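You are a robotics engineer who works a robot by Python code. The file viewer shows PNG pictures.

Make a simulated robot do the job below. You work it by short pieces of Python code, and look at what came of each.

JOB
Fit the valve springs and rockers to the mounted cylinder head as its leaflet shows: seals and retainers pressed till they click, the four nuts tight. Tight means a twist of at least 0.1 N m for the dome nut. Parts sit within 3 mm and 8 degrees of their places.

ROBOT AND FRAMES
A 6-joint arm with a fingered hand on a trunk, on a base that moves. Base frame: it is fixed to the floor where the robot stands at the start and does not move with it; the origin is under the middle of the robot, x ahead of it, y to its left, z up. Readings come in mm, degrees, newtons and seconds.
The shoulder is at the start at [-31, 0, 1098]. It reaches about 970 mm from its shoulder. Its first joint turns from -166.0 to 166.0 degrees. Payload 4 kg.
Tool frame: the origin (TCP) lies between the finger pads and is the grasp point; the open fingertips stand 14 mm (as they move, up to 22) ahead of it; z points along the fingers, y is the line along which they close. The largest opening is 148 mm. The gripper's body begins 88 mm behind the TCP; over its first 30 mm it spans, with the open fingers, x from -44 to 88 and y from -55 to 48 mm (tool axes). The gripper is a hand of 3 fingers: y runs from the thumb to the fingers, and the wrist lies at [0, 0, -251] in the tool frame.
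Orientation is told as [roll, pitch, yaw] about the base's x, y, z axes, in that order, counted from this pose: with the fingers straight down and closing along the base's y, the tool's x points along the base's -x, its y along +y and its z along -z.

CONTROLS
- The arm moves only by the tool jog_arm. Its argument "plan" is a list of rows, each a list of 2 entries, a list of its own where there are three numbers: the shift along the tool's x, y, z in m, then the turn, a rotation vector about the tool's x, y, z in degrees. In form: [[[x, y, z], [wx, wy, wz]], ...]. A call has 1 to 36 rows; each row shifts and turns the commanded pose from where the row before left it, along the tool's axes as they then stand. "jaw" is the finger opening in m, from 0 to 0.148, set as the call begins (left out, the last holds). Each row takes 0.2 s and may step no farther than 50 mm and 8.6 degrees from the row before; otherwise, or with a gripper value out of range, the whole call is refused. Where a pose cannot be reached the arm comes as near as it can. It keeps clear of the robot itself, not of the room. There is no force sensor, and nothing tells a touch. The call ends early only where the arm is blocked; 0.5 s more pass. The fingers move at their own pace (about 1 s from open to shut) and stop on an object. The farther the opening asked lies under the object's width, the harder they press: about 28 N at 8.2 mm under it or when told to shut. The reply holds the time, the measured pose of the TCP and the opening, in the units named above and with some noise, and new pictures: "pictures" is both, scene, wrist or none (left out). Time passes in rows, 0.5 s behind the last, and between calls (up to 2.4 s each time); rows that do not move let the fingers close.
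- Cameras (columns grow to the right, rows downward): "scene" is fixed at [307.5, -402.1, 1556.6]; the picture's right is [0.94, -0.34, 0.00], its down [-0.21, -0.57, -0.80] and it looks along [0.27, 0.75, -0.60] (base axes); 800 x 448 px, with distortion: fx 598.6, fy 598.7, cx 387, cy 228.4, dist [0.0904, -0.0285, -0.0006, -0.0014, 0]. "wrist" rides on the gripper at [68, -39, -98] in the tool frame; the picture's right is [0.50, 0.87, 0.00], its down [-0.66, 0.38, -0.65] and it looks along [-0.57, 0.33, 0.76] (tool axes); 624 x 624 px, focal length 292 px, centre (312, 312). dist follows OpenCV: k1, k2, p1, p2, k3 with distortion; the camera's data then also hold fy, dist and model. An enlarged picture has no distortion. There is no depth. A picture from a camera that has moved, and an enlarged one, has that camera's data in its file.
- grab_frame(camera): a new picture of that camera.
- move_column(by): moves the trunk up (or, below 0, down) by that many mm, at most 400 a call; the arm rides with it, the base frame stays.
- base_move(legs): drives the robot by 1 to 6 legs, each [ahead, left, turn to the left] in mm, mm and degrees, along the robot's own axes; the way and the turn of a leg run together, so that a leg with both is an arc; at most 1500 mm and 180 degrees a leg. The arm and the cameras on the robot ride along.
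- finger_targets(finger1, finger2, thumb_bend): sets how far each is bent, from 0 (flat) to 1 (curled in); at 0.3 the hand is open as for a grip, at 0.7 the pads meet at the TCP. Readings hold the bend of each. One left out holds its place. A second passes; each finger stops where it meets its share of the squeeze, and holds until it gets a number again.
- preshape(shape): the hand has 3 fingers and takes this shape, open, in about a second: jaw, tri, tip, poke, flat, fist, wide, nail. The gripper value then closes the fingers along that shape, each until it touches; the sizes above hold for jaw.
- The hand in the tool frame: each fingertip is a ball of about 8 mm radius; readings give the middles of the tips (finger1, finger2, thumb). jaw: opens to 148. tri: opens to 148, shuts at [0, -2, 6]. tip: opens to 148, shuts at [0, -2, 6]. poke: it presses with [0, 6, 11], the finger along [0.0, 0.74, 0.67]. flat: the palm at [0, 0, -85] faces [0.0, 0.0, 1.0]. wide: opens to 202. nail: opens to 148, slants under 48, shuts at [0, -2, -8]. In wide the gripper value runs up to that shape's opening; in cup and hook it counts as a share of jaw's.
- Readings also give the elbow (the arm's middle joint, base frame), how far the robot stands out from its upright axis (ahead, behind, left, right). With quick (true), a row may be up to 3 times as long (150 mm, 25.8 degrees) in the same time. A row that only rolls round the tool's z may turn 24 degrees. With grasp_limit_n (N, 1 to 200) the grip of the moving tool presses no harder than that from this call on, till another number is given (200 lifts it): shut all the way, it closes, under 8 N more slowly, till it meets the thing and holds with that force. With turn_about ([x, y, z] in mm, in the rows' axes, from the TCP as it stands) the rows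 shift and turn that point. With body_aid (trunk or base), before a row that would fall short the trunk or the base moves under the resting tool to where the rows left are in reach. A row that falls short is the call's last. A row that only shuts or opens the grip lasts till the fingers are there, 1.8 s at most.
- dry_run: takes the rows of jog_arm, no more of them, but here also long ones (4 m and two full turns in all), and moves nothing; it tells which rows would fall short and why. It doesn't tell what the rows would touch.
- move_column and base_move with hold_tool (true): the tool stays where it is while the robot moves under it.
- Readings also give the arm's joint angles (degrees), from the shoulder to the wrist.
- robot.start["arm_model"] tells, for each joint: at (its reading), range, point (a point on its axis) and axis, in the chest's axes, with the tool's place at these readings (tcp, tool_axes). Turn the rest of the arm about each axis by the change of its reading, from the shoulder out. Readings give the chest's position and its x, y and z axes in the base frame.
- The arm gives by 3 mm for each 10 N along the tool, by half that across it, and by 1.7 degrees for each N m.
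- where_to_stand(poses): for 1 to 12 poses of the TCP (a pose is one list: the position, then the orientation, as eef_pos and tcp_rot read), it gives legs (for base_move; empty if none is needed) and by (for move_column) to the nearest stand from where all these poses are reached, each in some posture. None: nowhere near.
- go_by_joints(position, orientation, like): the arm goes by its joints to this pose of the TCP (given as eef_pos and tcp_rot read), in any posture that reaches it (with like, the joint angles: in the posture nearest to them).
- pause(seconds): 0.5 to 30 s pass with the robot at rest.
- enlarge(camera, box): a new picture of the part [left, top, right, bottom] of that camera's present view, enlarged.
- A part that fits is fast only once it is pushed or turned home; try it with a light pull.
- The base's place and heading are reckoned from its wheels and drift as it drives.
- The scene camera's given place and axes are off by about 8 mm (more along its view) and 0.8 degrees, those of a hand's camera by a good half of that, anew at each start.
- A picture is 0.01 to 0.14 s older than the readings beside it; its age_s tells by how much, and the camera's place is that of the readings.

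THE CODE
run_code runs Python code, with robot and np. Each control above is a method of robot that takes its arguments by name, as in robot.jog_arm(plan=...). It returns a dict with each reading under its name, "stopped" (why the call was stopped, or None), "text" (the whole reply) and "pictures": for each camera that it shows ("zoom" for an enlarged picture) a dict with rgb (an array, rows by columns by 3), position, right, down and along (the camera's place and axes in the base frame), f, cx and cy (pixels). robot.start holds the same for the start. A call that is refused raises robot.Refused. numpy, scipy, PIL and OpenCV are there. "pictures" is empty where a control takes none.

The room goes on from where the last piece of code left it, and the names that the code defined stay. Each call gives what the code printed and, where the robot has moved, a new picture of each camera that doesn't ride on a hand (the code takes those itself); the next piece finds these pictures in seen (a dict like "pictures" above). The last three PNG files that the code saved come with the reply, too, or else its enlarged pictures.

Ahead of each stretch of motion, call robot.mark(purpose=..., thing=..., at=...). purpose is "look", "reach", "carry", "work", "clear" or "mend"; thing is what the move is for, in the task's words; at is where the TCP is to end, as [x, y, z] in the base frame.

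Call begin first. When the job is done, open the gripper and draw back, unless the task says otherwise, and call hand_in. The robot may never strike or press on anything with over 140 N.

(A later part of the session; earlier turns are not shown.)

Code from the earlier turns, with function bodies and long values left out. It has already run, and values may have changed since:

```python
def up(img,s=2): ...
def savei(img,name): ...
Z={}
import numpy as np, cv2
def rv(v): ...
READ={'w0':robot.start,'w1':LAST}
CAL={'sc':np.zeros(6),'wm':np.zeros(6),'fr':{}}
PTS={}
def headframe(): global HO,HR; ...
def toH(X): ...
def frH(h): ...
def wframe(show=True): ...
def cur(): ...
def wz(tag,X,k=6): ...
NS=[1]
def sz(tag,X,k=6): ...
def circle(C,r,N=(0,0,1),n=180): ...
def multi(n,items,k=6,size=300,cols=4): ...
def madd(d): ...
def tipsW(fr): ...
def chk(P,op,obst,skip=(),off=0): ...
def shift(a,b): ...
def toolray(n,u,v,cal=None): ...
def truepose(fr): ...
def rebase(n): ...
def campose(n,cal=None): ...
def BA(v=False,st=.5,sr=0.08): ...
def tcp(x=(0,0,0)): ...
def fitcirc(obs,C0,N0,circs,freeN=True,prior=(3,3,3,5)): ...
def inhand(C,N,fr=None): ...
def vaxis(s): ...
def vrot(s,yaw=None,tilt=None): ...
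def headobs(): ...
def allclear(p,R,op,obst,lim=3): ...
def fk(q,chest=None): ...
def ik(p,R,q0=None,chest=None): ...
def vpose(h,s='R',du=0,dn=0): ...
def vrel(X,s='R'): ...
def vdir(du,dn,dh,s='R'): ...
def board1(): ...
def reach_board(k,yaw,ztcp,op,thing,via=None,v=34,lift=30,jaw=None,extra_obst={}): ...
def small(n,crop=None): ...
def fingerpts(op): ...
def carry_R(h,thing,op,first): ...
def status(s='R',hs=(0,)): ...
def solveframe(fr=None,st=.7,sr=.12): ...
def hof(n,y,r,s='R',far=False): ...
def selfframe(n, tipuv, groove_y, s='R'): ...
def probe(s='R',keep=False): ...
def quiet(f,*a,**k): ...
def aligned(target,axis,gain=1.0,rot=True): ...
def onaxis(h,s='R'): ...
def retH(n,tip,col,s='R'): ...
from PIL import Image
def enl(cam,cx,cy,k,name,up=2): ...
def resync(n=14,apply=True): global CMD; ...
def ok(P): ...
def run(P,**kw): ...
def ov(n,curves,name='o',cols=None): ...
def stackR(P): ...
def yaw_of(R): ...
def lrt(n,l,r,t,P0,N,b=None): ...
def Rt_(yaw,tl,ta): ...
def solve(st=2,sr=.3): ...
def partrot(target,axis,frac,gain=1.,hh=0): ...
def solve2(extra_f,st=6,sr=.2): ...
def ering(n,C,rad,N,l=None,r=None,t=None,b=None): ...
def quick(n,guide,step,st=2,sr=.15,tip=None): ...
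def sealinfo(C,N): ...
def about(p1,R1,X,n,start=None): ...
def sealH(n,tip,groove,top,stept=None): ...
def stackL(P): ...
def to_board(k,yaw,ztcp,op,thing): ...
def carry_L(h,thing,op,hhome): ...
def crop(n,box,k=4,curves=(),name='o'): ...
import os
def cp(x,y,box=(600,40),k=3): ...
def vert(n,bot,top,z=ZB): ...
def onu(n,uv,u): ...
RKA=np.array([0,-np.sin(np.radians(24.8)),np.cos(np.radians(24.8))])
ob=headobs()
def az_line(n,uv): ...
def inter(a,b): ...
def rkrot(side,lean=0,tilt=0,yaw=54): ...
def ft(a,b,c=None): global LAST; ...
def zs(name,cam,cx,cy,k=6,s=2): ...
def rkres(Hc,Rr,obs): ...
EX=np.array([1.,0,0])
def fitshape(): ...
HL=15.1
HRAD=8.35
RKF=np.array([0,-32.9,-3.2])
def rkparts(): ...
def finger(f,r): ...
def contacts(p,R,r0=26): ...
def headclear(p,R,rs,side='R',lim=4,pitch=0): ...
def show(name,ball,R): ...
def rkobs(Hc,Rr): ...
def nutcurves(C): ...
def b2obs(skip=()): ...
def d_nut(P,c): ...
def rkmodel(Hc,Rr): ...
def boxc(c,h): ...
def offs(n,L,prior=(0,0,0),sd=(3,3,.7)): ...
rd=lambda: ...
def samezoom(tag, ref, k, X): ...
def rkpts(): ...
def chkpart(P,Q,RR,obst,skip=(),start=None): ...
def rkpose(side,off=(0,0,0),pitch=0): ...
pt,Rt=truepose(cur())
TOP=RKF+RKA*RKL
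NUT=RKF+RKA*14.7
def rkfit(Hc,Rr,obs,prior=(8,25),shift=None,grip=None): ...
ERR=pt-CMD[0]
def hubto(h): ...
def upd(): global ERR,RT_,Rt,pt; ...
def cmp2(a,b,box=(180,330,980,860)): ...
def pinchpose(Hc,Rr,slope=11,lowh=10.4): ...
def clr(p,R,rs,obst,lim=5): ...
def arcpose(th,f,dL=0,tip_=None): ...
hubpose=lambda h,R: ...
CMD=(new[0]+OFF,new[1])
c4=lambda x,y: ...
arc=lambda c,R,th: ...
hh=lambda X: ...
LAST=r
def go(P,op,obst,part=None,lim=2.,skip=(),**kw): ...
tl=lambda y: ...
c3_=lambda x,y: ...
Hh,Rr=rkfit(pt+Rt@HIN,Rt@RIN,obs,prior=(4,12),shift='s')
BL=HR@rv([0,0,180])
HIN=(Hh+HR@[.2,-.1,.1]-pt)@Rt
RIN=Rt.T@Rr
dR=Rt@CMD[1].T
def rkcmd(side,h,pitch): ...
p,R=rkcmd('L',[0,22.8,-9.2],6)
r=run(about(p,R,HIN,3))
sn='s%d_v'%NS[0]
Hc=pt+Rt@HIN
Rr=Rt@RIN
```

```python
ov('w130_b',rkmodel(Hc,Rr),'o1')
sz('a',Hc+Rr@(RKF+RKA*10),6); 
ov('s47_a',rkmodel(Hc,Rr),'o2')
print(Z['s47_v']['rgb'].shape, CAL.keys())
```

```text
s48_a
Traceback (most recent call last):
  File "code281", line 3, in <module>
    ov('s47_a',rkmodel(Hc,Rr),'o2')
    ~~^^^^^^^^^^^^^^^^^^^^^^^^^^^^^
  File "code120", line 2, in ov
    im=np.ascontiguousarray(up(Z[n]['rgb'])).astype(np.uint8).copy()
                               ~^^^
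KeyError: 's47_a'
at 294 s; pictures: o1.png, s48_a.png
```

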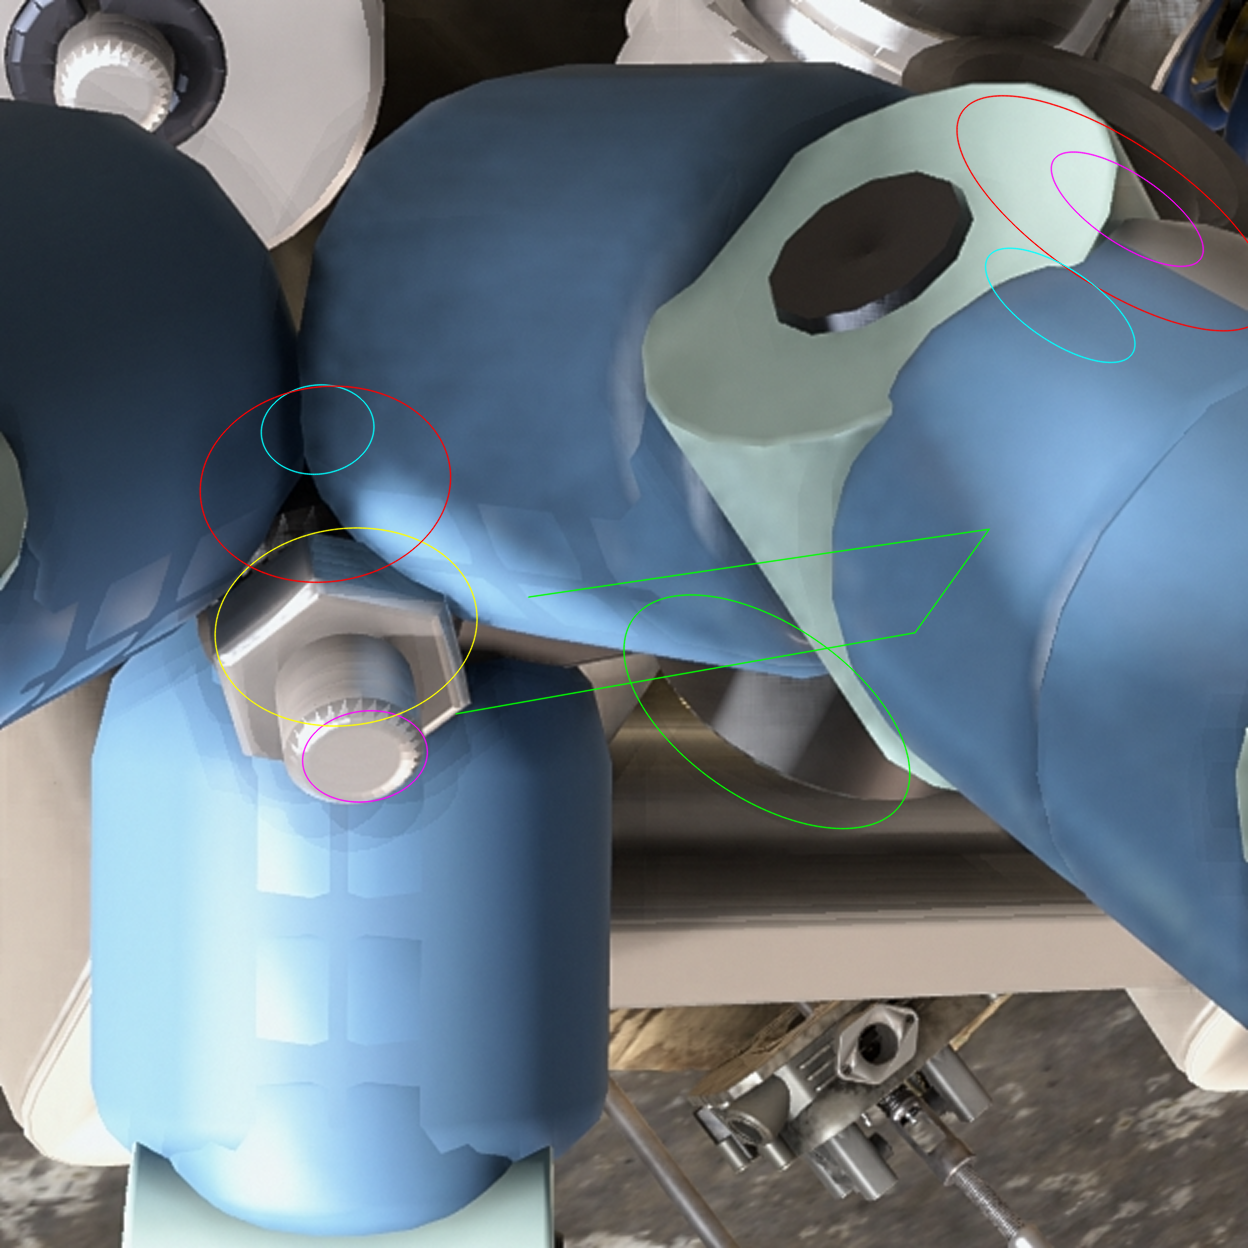

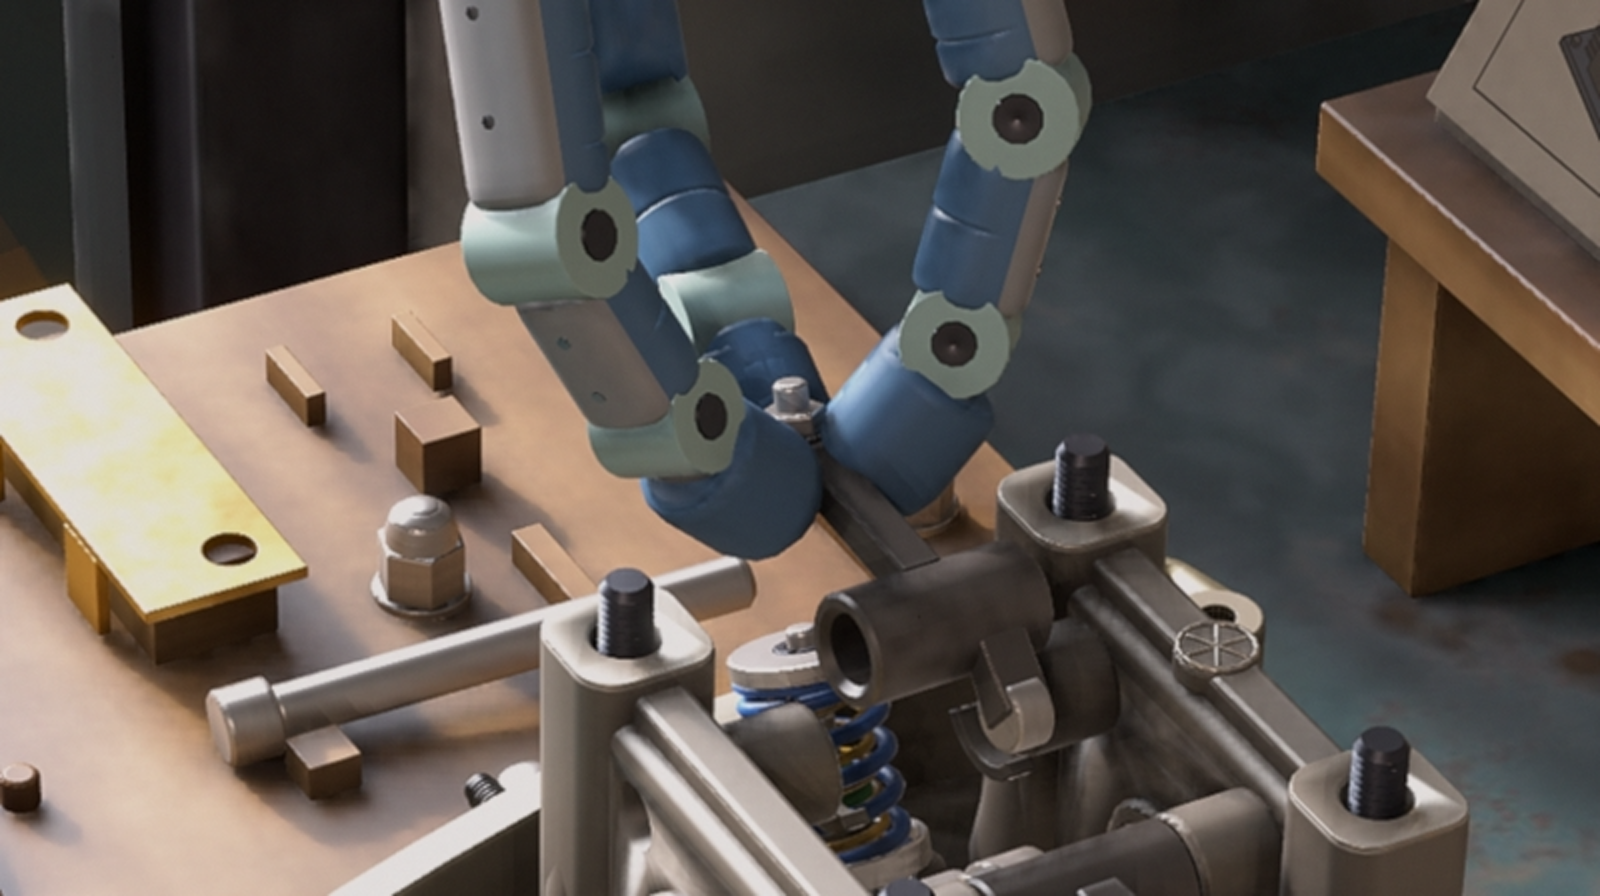

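```python
C_=lambda x,y:cp(x,y,(640,240),3)
print(TOP,NUT,EX)
obs=[('w130_b','pt',(353,760),TOP),
 ('w130_b','circ',(903,68),(-HL,0,0),EX,HRAD-.5),('w130_b','circ',(990,39),(-HL,0,0),EX,HRAD-.5),('w130_b','circ',(1100,63),(-HL,0,0),EX,HRAD-.5),('w130_b','circ',(1200,130),(-HL,0,0),EX,HRAD-.5),
 ('w130_b','circ',(690,718),(HL-.5,0,0),EX,HRAD),('w130_b','circ',(760,768),(HL-.5,0,0),EX,HRAD),('w130_b','circ',(880,798),(HL-.5,0,0),EX,HRAD),
 ('s47_v','pt',C_(343,758),(HL,0,0)),('s47_v','sil',C_(400,555)),('s47_v','sil',C_(780,438)),('s47_v','sil',C_(500,895)),('s47_v','sil',C_(700,832)),
 ('s47_v','circ',C_(964,650),(-HL+.5,0,0),EX,HRAD),('s48_a','pt',(790,384),TOP)]
H2,R2=rkfit(Hc,Rr,obs,shift='s')
from scipy.spatial.transform import Rotation as Rot_
print('hub',toH(H2).round(2),'rot vs BL',Rot_.from_matrix(BL.T@R2).as_rotvec(degrees=True).round(1),'hub axis in head',(HR.T@R2[:,0]).round(3))
print('change in the hand',Rot_.from_matrix(Rr.T@R2).as_rotvec(degrees=True).round(1))
ov('w130_b',rkmodel(H2,R2),'o1'); crop('s47_v',(640,240,1040,600),3,rkmodel(H2,R2),'o2')
```

```text
[  0.   -40.7   13.68] [  0.   -39.07  10.14] [1. 0. 0.]
res [-0.8  0.4 -0.4  1.1 -1.7  0.5 -0.7 -1.   0.8 -0.1  0.  -0.1  0.8 -0.3 -0.6  1.1  0.7 -1.3] sd [0.13 0.26 0.21 0.25 0.43 0.28] shift [0.3 0.2 0.3]
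hub [ 2.3  22.55 -9.73] rot vs BL [-6.9 -5.   5.3] hub axis in head [-0.99 -0.1   0.08]
change in the hand [-0.8 -5.6  5. ]
at 294 s; pictures: o1.png, o2.png
```

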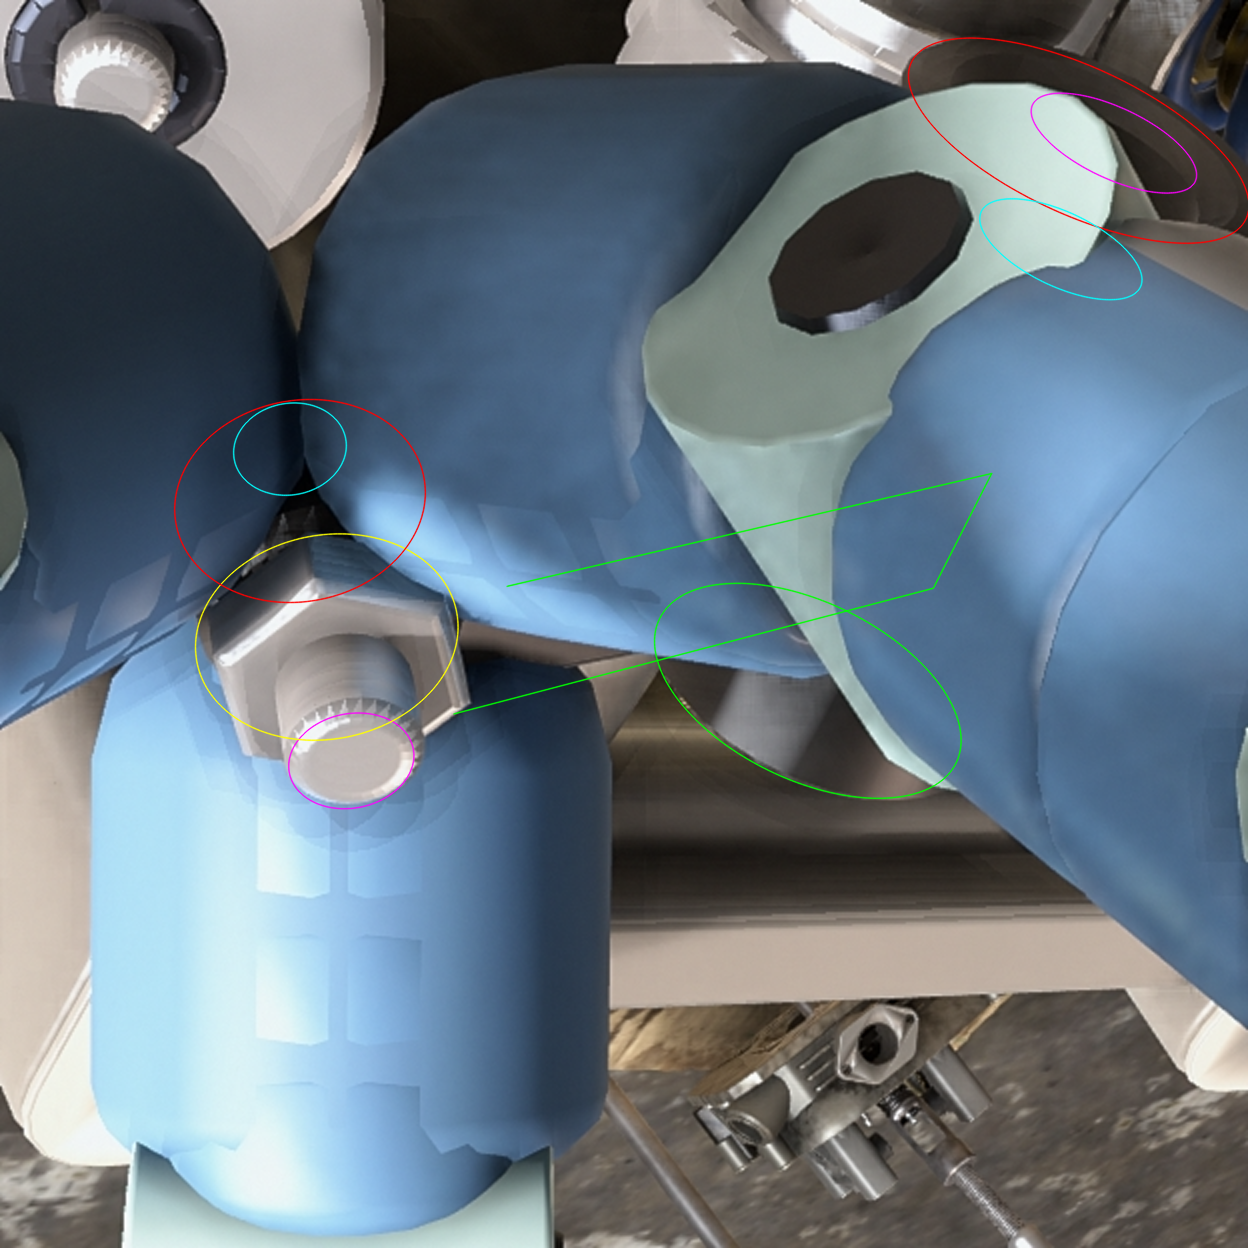

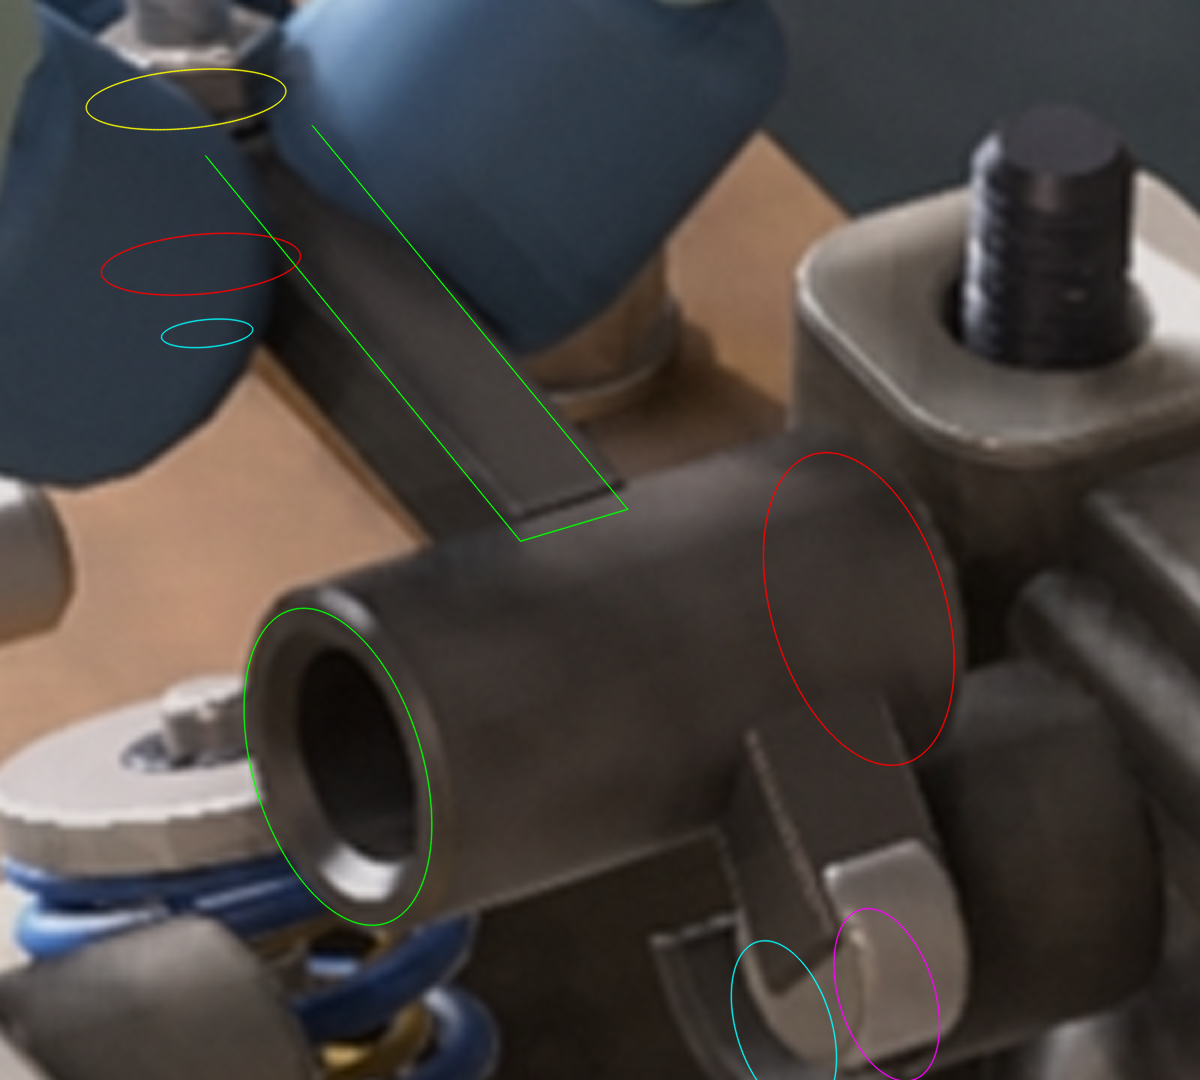

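```python
ims=[up(Z[k]['rgb']) for k in ['w128_b','w129_b','w130_b']]
savei(np.hstack([cv2.resize(i,None,fx=.6,fy=.6,interpolation=cv2.INTER_AREA) for i in ims]),'o1.png')
print(READ.get('w129'),READ.get('w128'))
```

```text
{'stopped': None, 'text': "time_s: 293.3\neef_pos: [616.0, 394.0, 988.7]\ntcp_rot: [24.9, -0.4, -171.3]\ngrip_width: 6.7\nshape: jaw\nbend: [0.69, 0.69, 0.68]\nfingertips: [[8.2, 3.8, 6.2], [-8.7, 7.8, 5.4], [0.4, -9.2, 4.6]]\njoint angles: [-41.1, 31.0, 0.0, 84.4, -27.5, 74.6, 134.3]\nelbow: [375.0, 279.1, 1366.9]\njoints allow a turn about the tool's z of: [30.0, -300.0]\ntrunk travel left (down, up): [-250.0, 67.0]\nrobot x, y, heading: [194.4, 128.7, 0.2]\nstands out: [506.0, 294.0, 430.0, 260.0]\nchest position: [131.9, 132.2, 1100.0]\nchest axes: [[0.9878, 0.0039, -0.1556], [-0.0039, 1.0, 0.0], [0.1556, 0.0006, 0.9878]]", 'time_s': 293.3, 'eef_pos': [616.0, 394.0, 988.7], 'tcp_rot': [24.9, -0.4, -171.3], 'grip_width': 6.7, 'shape': 'jaw', 'bend': [0.69, 0.69, 0.68], 'fingertips': [[8.2, 3.8, 6.2], [-8.7, 7.8, 5.4], [0.4, -9.2, 4.6]], 'joint angles': [-41.1, 31.0, 0.0, 84.4, -27.5, 74.6, 134.3], 'elbow': [375.0, 279.1, 1366.9], "joints allow a turn about the tool's z of": [30.0, -300.0], 'trunk travel left (down, up)': [-250.0, 67.0], 'robot x, y, heading': [194.4, 128.7, 0.2], 'stands out': [506.0, 294.0, 430.0, 260.0], 'chest position': [131.9, 132.2, 1100.0], 'chest axes': [[0.9878, 0.0039, -0.1556], [-0.0039, 1.0, 0.0], [0.1556, 0.0006, 0.9878]], 'pictures': {}} {'stopped': None, 'text': "time_s: 287.4\neef_pos: [642.8, 621.5, 851.0]\ntcp_rot: [24.5, 0.0, 11.9]\ngrip_width: 8.1\nshape: jaw\nbend: [0.69, 0.69, 0.68]\nfingertips: [[8.6, 5.7, 5.7], [-9.5, 5.4, 4.9], [-0.4, -9.3, 5.7]]\njoint angles: [-37.6, 51.2, 0.0, 69.5, 24.4, 44.0, -81.3]\nelbow: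 [439.0, 328.2, 1261.9]\njoints allow a turn about the tool's z of: [250.0, -90.0]\ntrunk travel left (down, up): [-250.0, 67.0]\nrobot x, y, heading: [194.4, 128.7, 0.2]\nstands out: [530.0, 294.0, 516.0, 260.0]\nchest position: [132.0, 132.3, 1100.0]\nchest axes: [[0.9878, 0.0038, -0.1557], [-0.0039, 1.0, 0.0], [0.1557, 0.0006, 0.9878]]", 'time_s': 287.4, 'eef_pos': [642.8, 621.5, 851.0], 'tcp_rot': [24.5, 0.0, 11.9], 'grip_width': 8.1, 'shape': 'jaw', 'bend': [0.69, 0.69, 0.68], 'fingertips': [[8.6, 5.7, 5.7], [-9.5, 5.4, 4.9], [-0.4, -9.3, 5.7]], 'joint angles': [-37.6, 51.2, 0.0, 69.5, 24.4, 44.0, -81.3], 'elbow': [439.0, 328.2, 1261.9], "joints allow a turn about the tool's z of": [250.0, -90.0], 'trunk travel left (down, up)': [-250.0, 67.0], 'robot x, y, heading': [194.4, 128.7, 0.2], 'stands out': [530.0, 294.0, 516.0, 260.0], 'chest position': [132.0, 132.3, 1100.0], 'chest axes': [[0.9878, 0.0038, -0.1557], [-0.0039, 1.0, 0.0], [0.1557, 0.0006, 0.9878]], 'pictures': {}}
at 294 s; pictures: none, as the robot has not moved
```

View /workdir/runs/start0/o1.png

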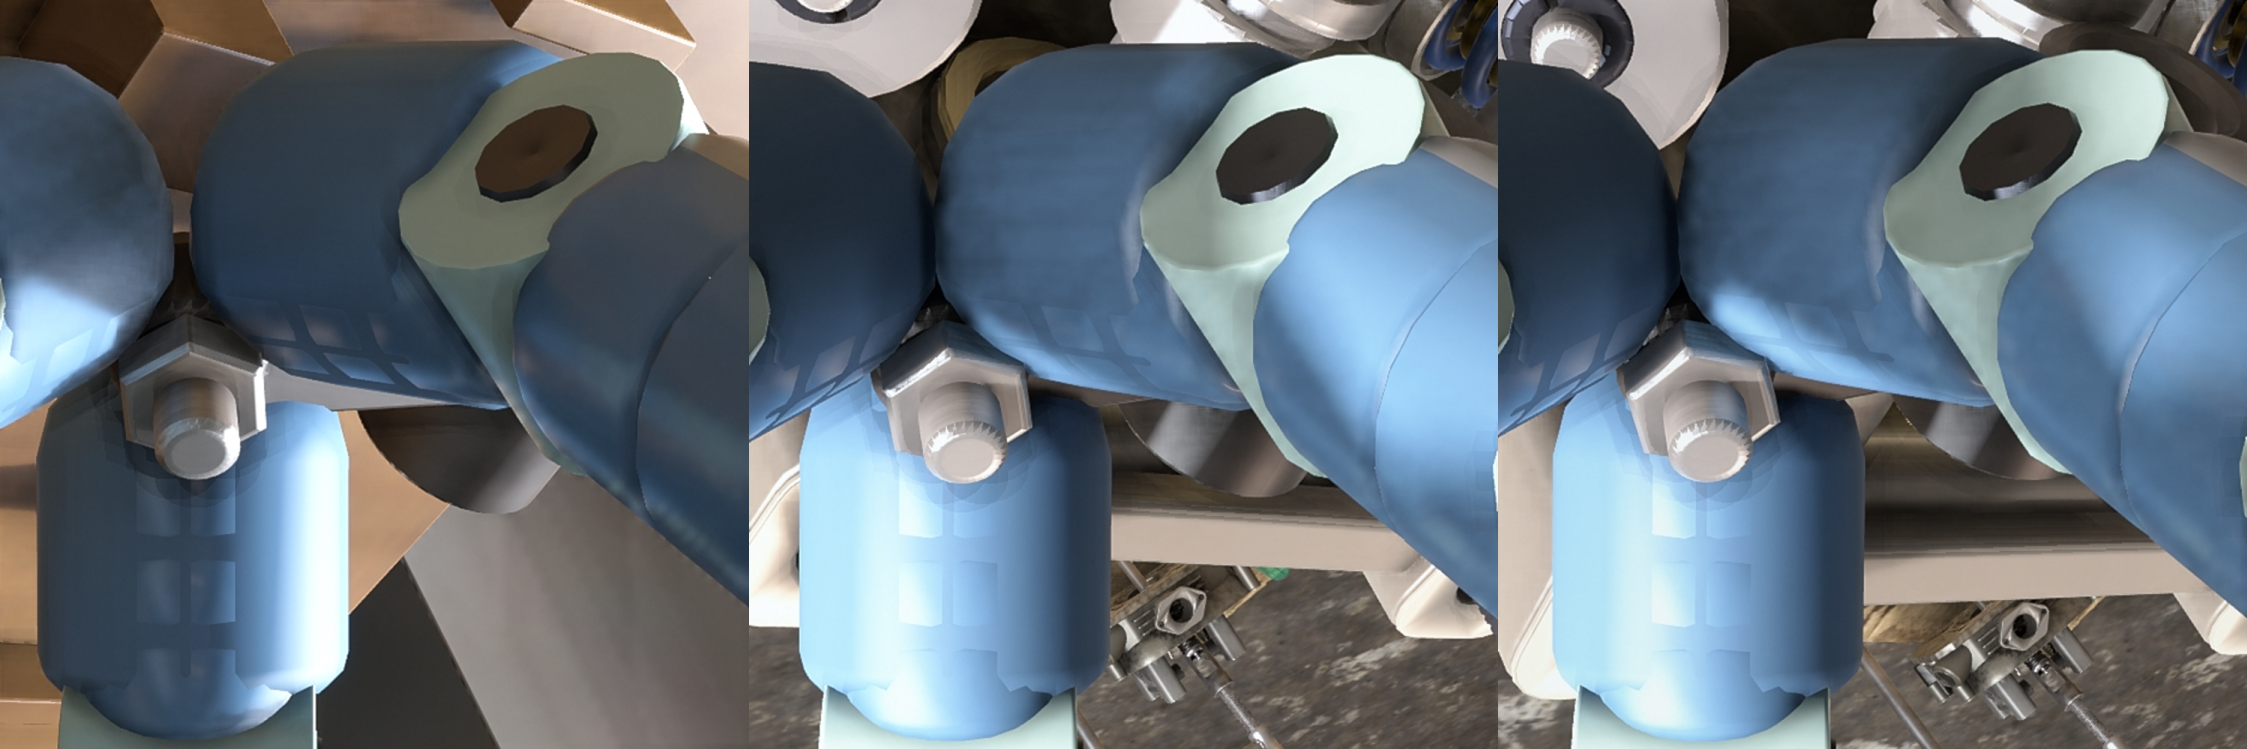

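```python
tips=np.array(LAST['fingertips'])
for nm,(H_,R_) in {'before':(Hc,Rr),'now':(H2,R2)}.items():
    print(nm)
    for t in tips:
        q=R_.T@(pt+Rt@t-H_); d=q-RKF; s_=d@RKA; print('  tip in rocker frame',q.round(1),'along screw',round(s_,1),'from screw axis',round(np.linalg.norm(d-s_*RKA),1))
for e in (-1,1):
    c=circle(H2+e*R2[:,0]*(HL-.7),HRAD,R2[:,0],73); h=np.array([toH(x) for x in c]); r_=np.hypot(h[:,1]-22.6,h[:,2]+26.7); j=r_.argmin(); print(e,h[j].round(1),r_[j].round(2))
print(PTS['bossL'], toH(PTS['bossL']))
```

```text
before
  tip in rocker frame [ -9.2 -33.6   4.5] along screw 7.3 from screw axis 9.6
  tip in rocker frame [  7.9 -31.6   6.4] along screw 8.2 from screw axis 9.5
  tip in rocker frame [ -2.4 -45.9  -1.4] along screw 7.0 from screw axis 11.3
now
  tip in rocker frame [ -9.2 -31.8   5.2] along screw 7.1 from screw axis 10.2
  tip in rocker frame [  8.2 -31.3   5.5] along screw 7.2 from screw axis 9.7
  tip in rocker frame [ -4.  -44.5  -1.5] along screw 6.4 from screw axis 10.6
-1 [ 16.   23.3 -19.2] 7.52
1 [-12.7  22.  -16.8] 9.89
[638.29 356.82 956.58] [ 15.08  22.56 -26.73]
at 294 s; pictures: none, as the robot has not moved
```

```python
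HIN=Rt.T@(H2-pt); RIN=Rt.T@R2; dR=Rt@CMD[1].T
p1,R1=rkcmd('L',[0,22.8,-8.6],6)
print(toH(p1).round(1),toH(CMD[0]).round(1),Rot_.from_matrix(CMD[1].T@R1).as_rotvec(degrees=True).round(1))
pf,Rf=rkcmd('L',[0,22.8,-26.9],6)
print('clearance at the end',allclear(pf+ERR,dR@Rf,7,ob,6))
P=[(CMD[0]+[0,0,1.3],CMD[1]),((CMD[0]+p1)/2+[0,0,1.],CMD[1]@rv(Rot_.from_matrix(CMD[1].T@R1).as_rotvec(degrees=True)/2)),(p1,R1)]
print(chk(P,7,ob,()))
```

```text
[ 2.3 63.   3.7] [ 1.8 62.6  3.2] [-0.9  1.9  7.1]
clearance at the end ['towerFL:f0.0 3.7', 'studFL:f0.1 3.2', 'towerNL:f1.0 1.6', 'studNL:f1.1 6.0', 'stackL:f1.0 1.3']
rows 3 least clearance (12.6, 'studFL:f0.0', 0)
12.6
at 294 s; pictures: none, as the robot has not moved
```

```python
robot.mark(purpose='carry',thing='left rocker',at=[float(x) for x in p1])
r=go(P,7,ob); rd(); print(LAST['fingertips'])
wframe(False); wz('b',tcp([-3,16,12]),6); n_=sz('v',frH([0,22.8,-12]),6)
ims=[up(Z[k]['rgb']) for k in ['w130_b',cur()+'_b']]
Image.fromarray(np.hstack([cv2.resize(i,None,fx=.8,fy=.8,interpolation=cv2.INTER_AREA) for i in ims]).astype(np.uint8)).save('cmpA.png')
multi('wrist',[(n,PTS[n]) for n in ['studFL','studFR','star','earFR']])
```

```text
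rows 3 least clearance (12.6, 'studFL:f0.0', 0)
t 295.4 pos [619.  394.1 986.8] rot [26.0, 7.4, 179.1] grip 6.9 | meas-cmd (tool) [-0.75  0.72  0.53] [-0.04 -0.24  0.09] stopped None
[[6.9, 6.5, 4.6], [-10.9, 5.5, 5.4], [0.4, -9.2, 4.6]]
frame w131
s49_v
at 295 s; pictures: scene, s49_v.png, cmpA.png, multi.png
```

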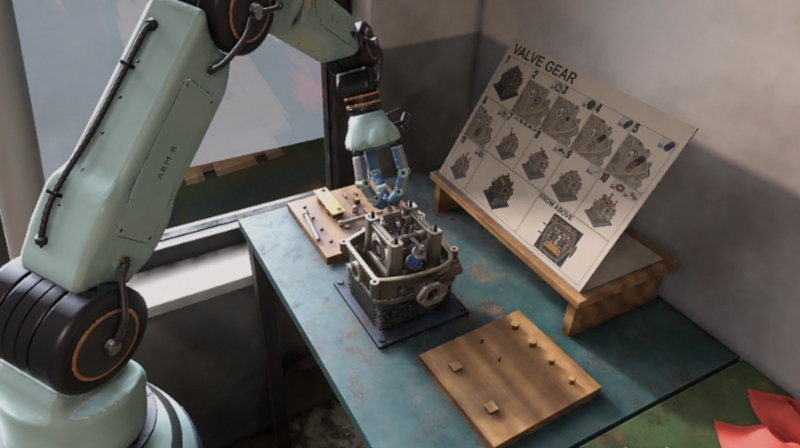

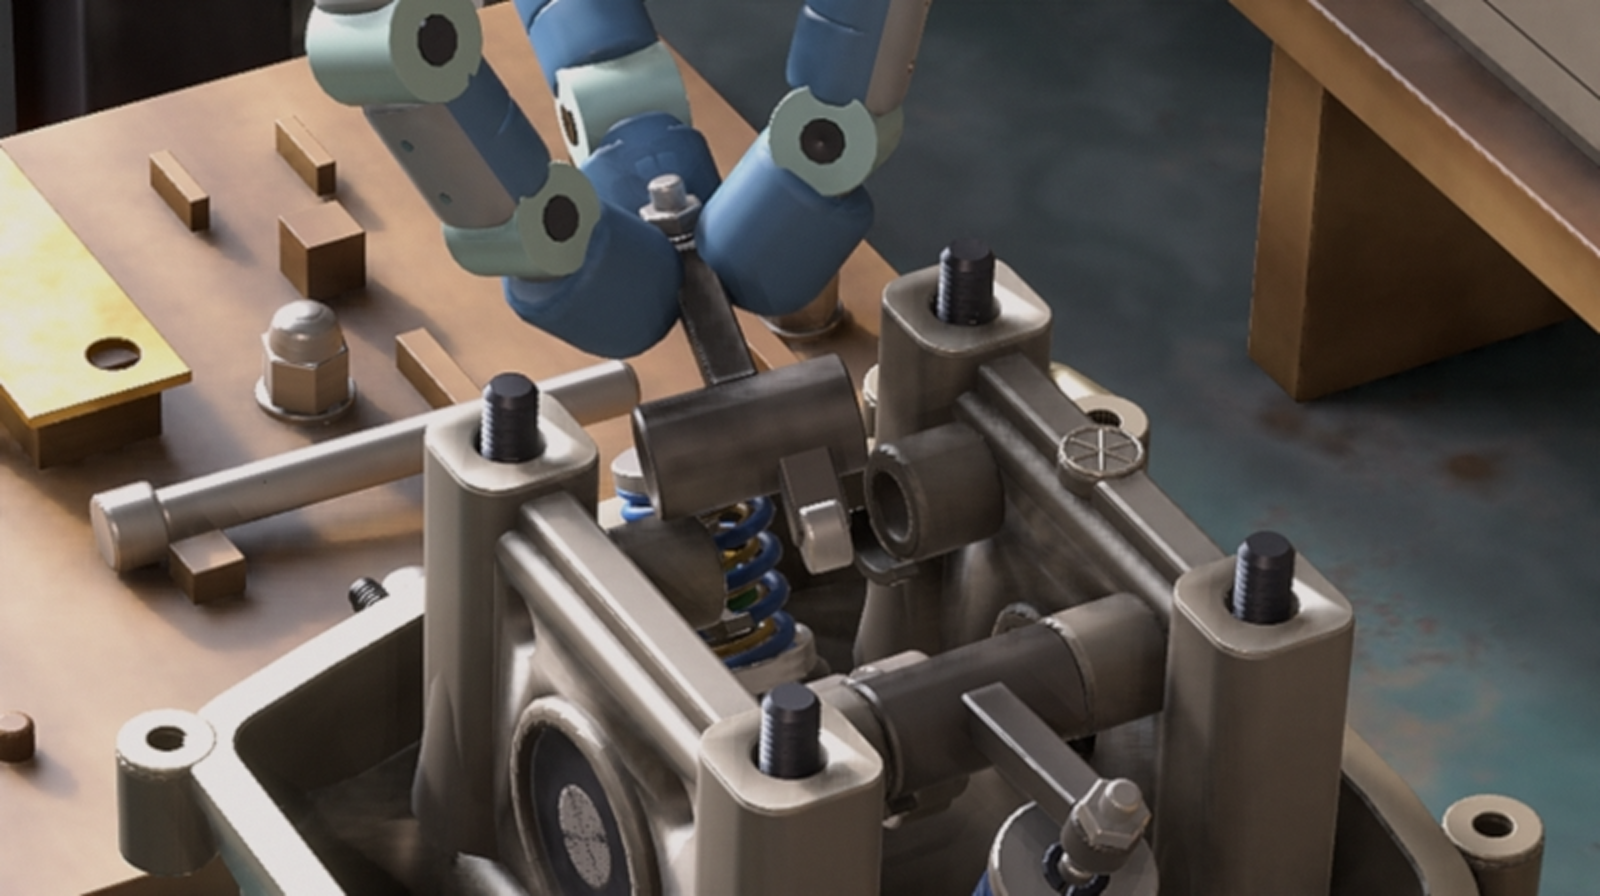

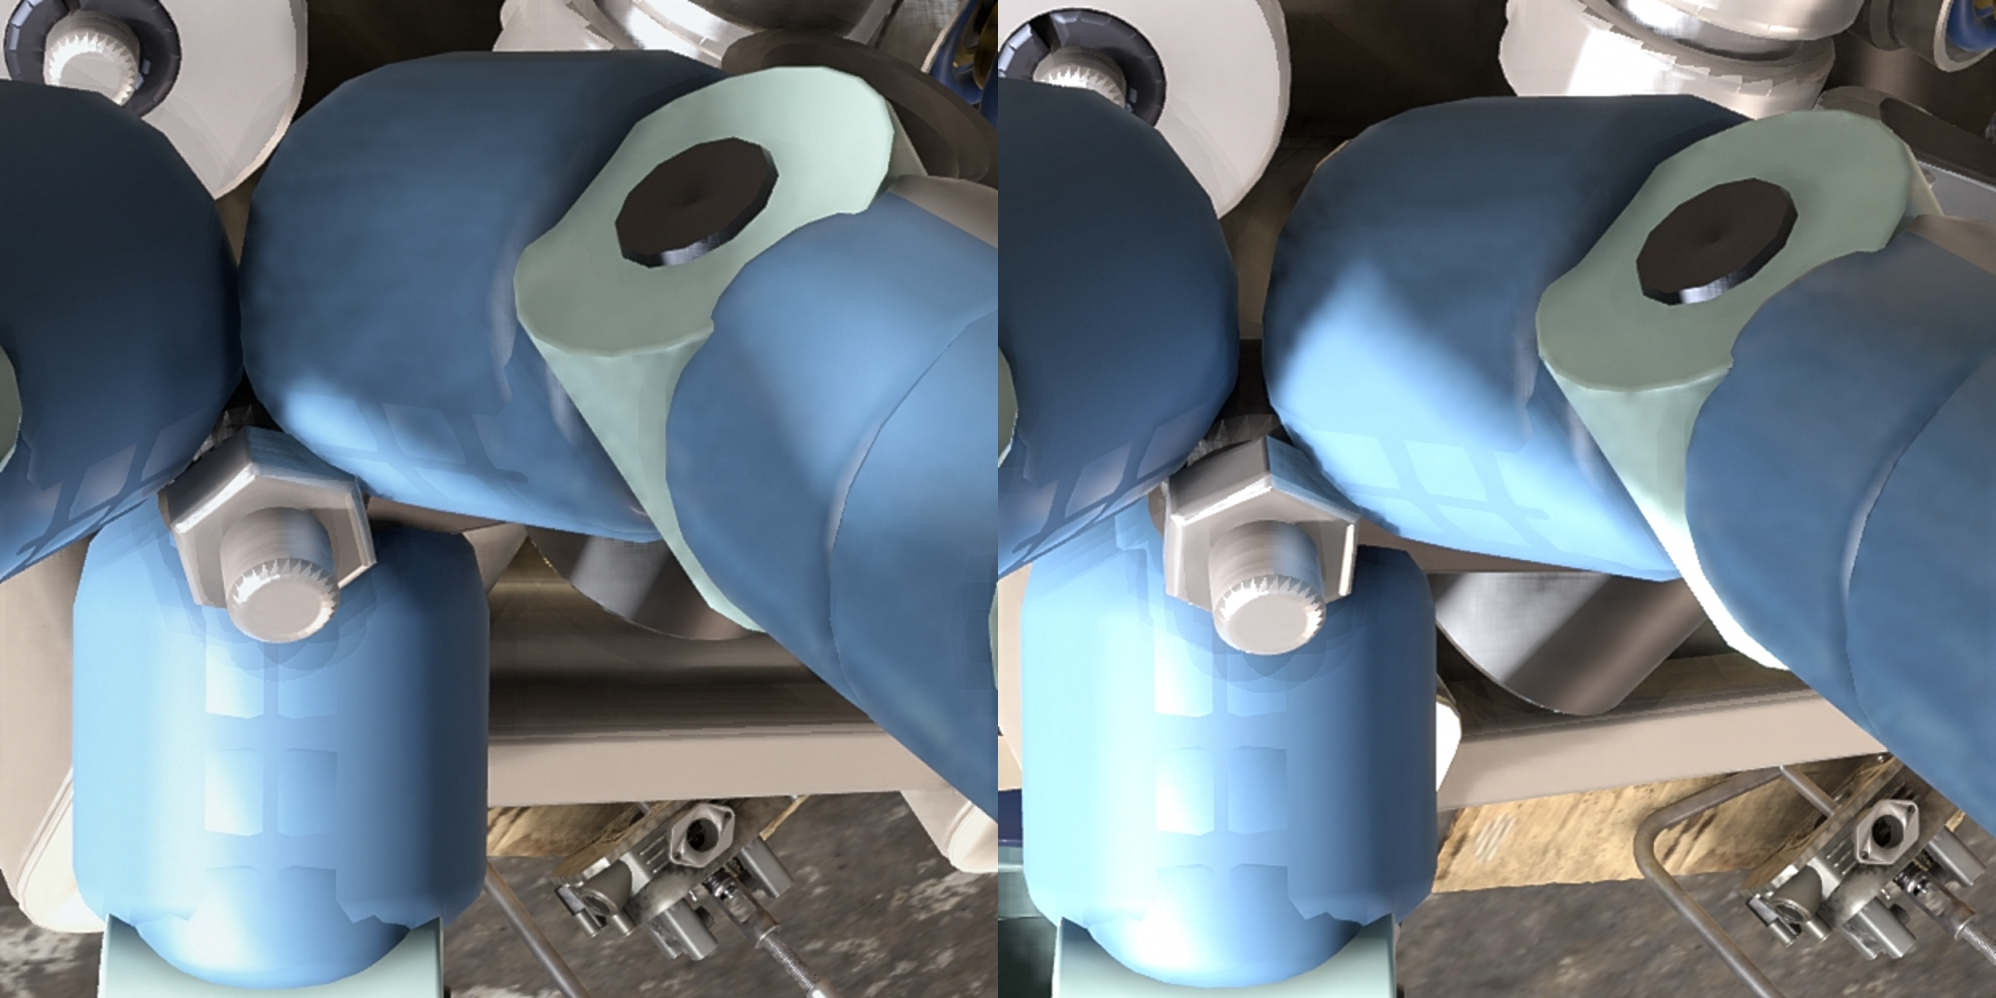

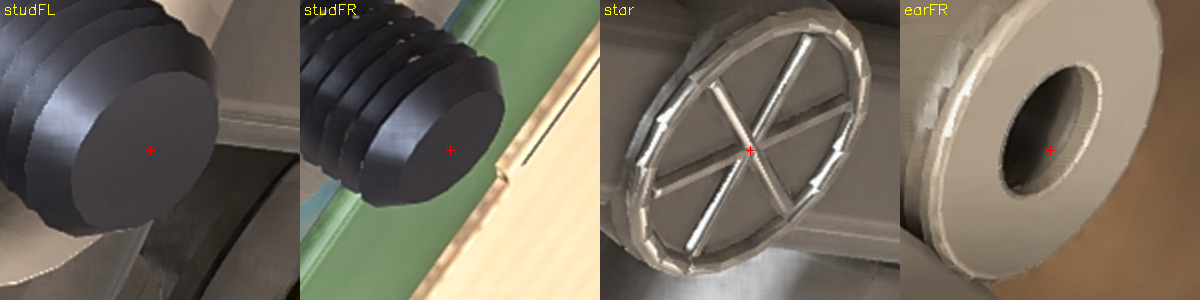

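```python
madd({'studFL':(145,153),'studFR':(452,146),'star':(750,146),'earFR':(1052,131)}); upd()
tl=[cur()+'_b']
for i in range(3):
    r=robot.pause(seconds=0.7); print(r['time_s'],r['fingertips'],r['bend'],r['grip_width'])
    wframe(False); wz('b',tcp([-3,16,12]),6); tl.append(cur()+'_b')
ims=[cv2.resize(up(Z[k]['rgb']),None,fx=.6,fy=.6,interpolation=cv2.INTER_AREA) for k in tl]
Image.fromarray(np.vstack([np.hstack(ims[:2]),np.hstack(ims[2:])]).astype(np.uint8)).save('cmpB.png')
```

```text
w131 [-0.3   0.26 -0.14  0.5  -0.64 -1.4 ] res px [ 1. -0.  0. -0.  0.  1. -1.  0.]
true-cmd (head frame) [-0.18 -0.9  -0.74] hub [ 0.36 23.64 -8.26]
296.1 [[6.8, 6.4, 5.8], [-9.7, 5.2, 4.7], [0.4, -9.2, 4.6]] [0.7, 0.69, 0.68] 6.6
frame w132
296.8 [[7.6, 4.6, 6.2], [-9.4, 6.1, 5.0], [0.4, -9.2, 4.6]] [0.69, 0.69, 0.68] 6.8
frame w133
297.5 [[7.9, 4.0, 5.5], [-8.5, 7.3, 5.5], [0.4, -9.2, 4.6]] [0.69, 0.69, 0.68] 7.5
frame w134
at 297 s; pictures: scene, w133_b.png, w134_b.png, cmpB.png
```

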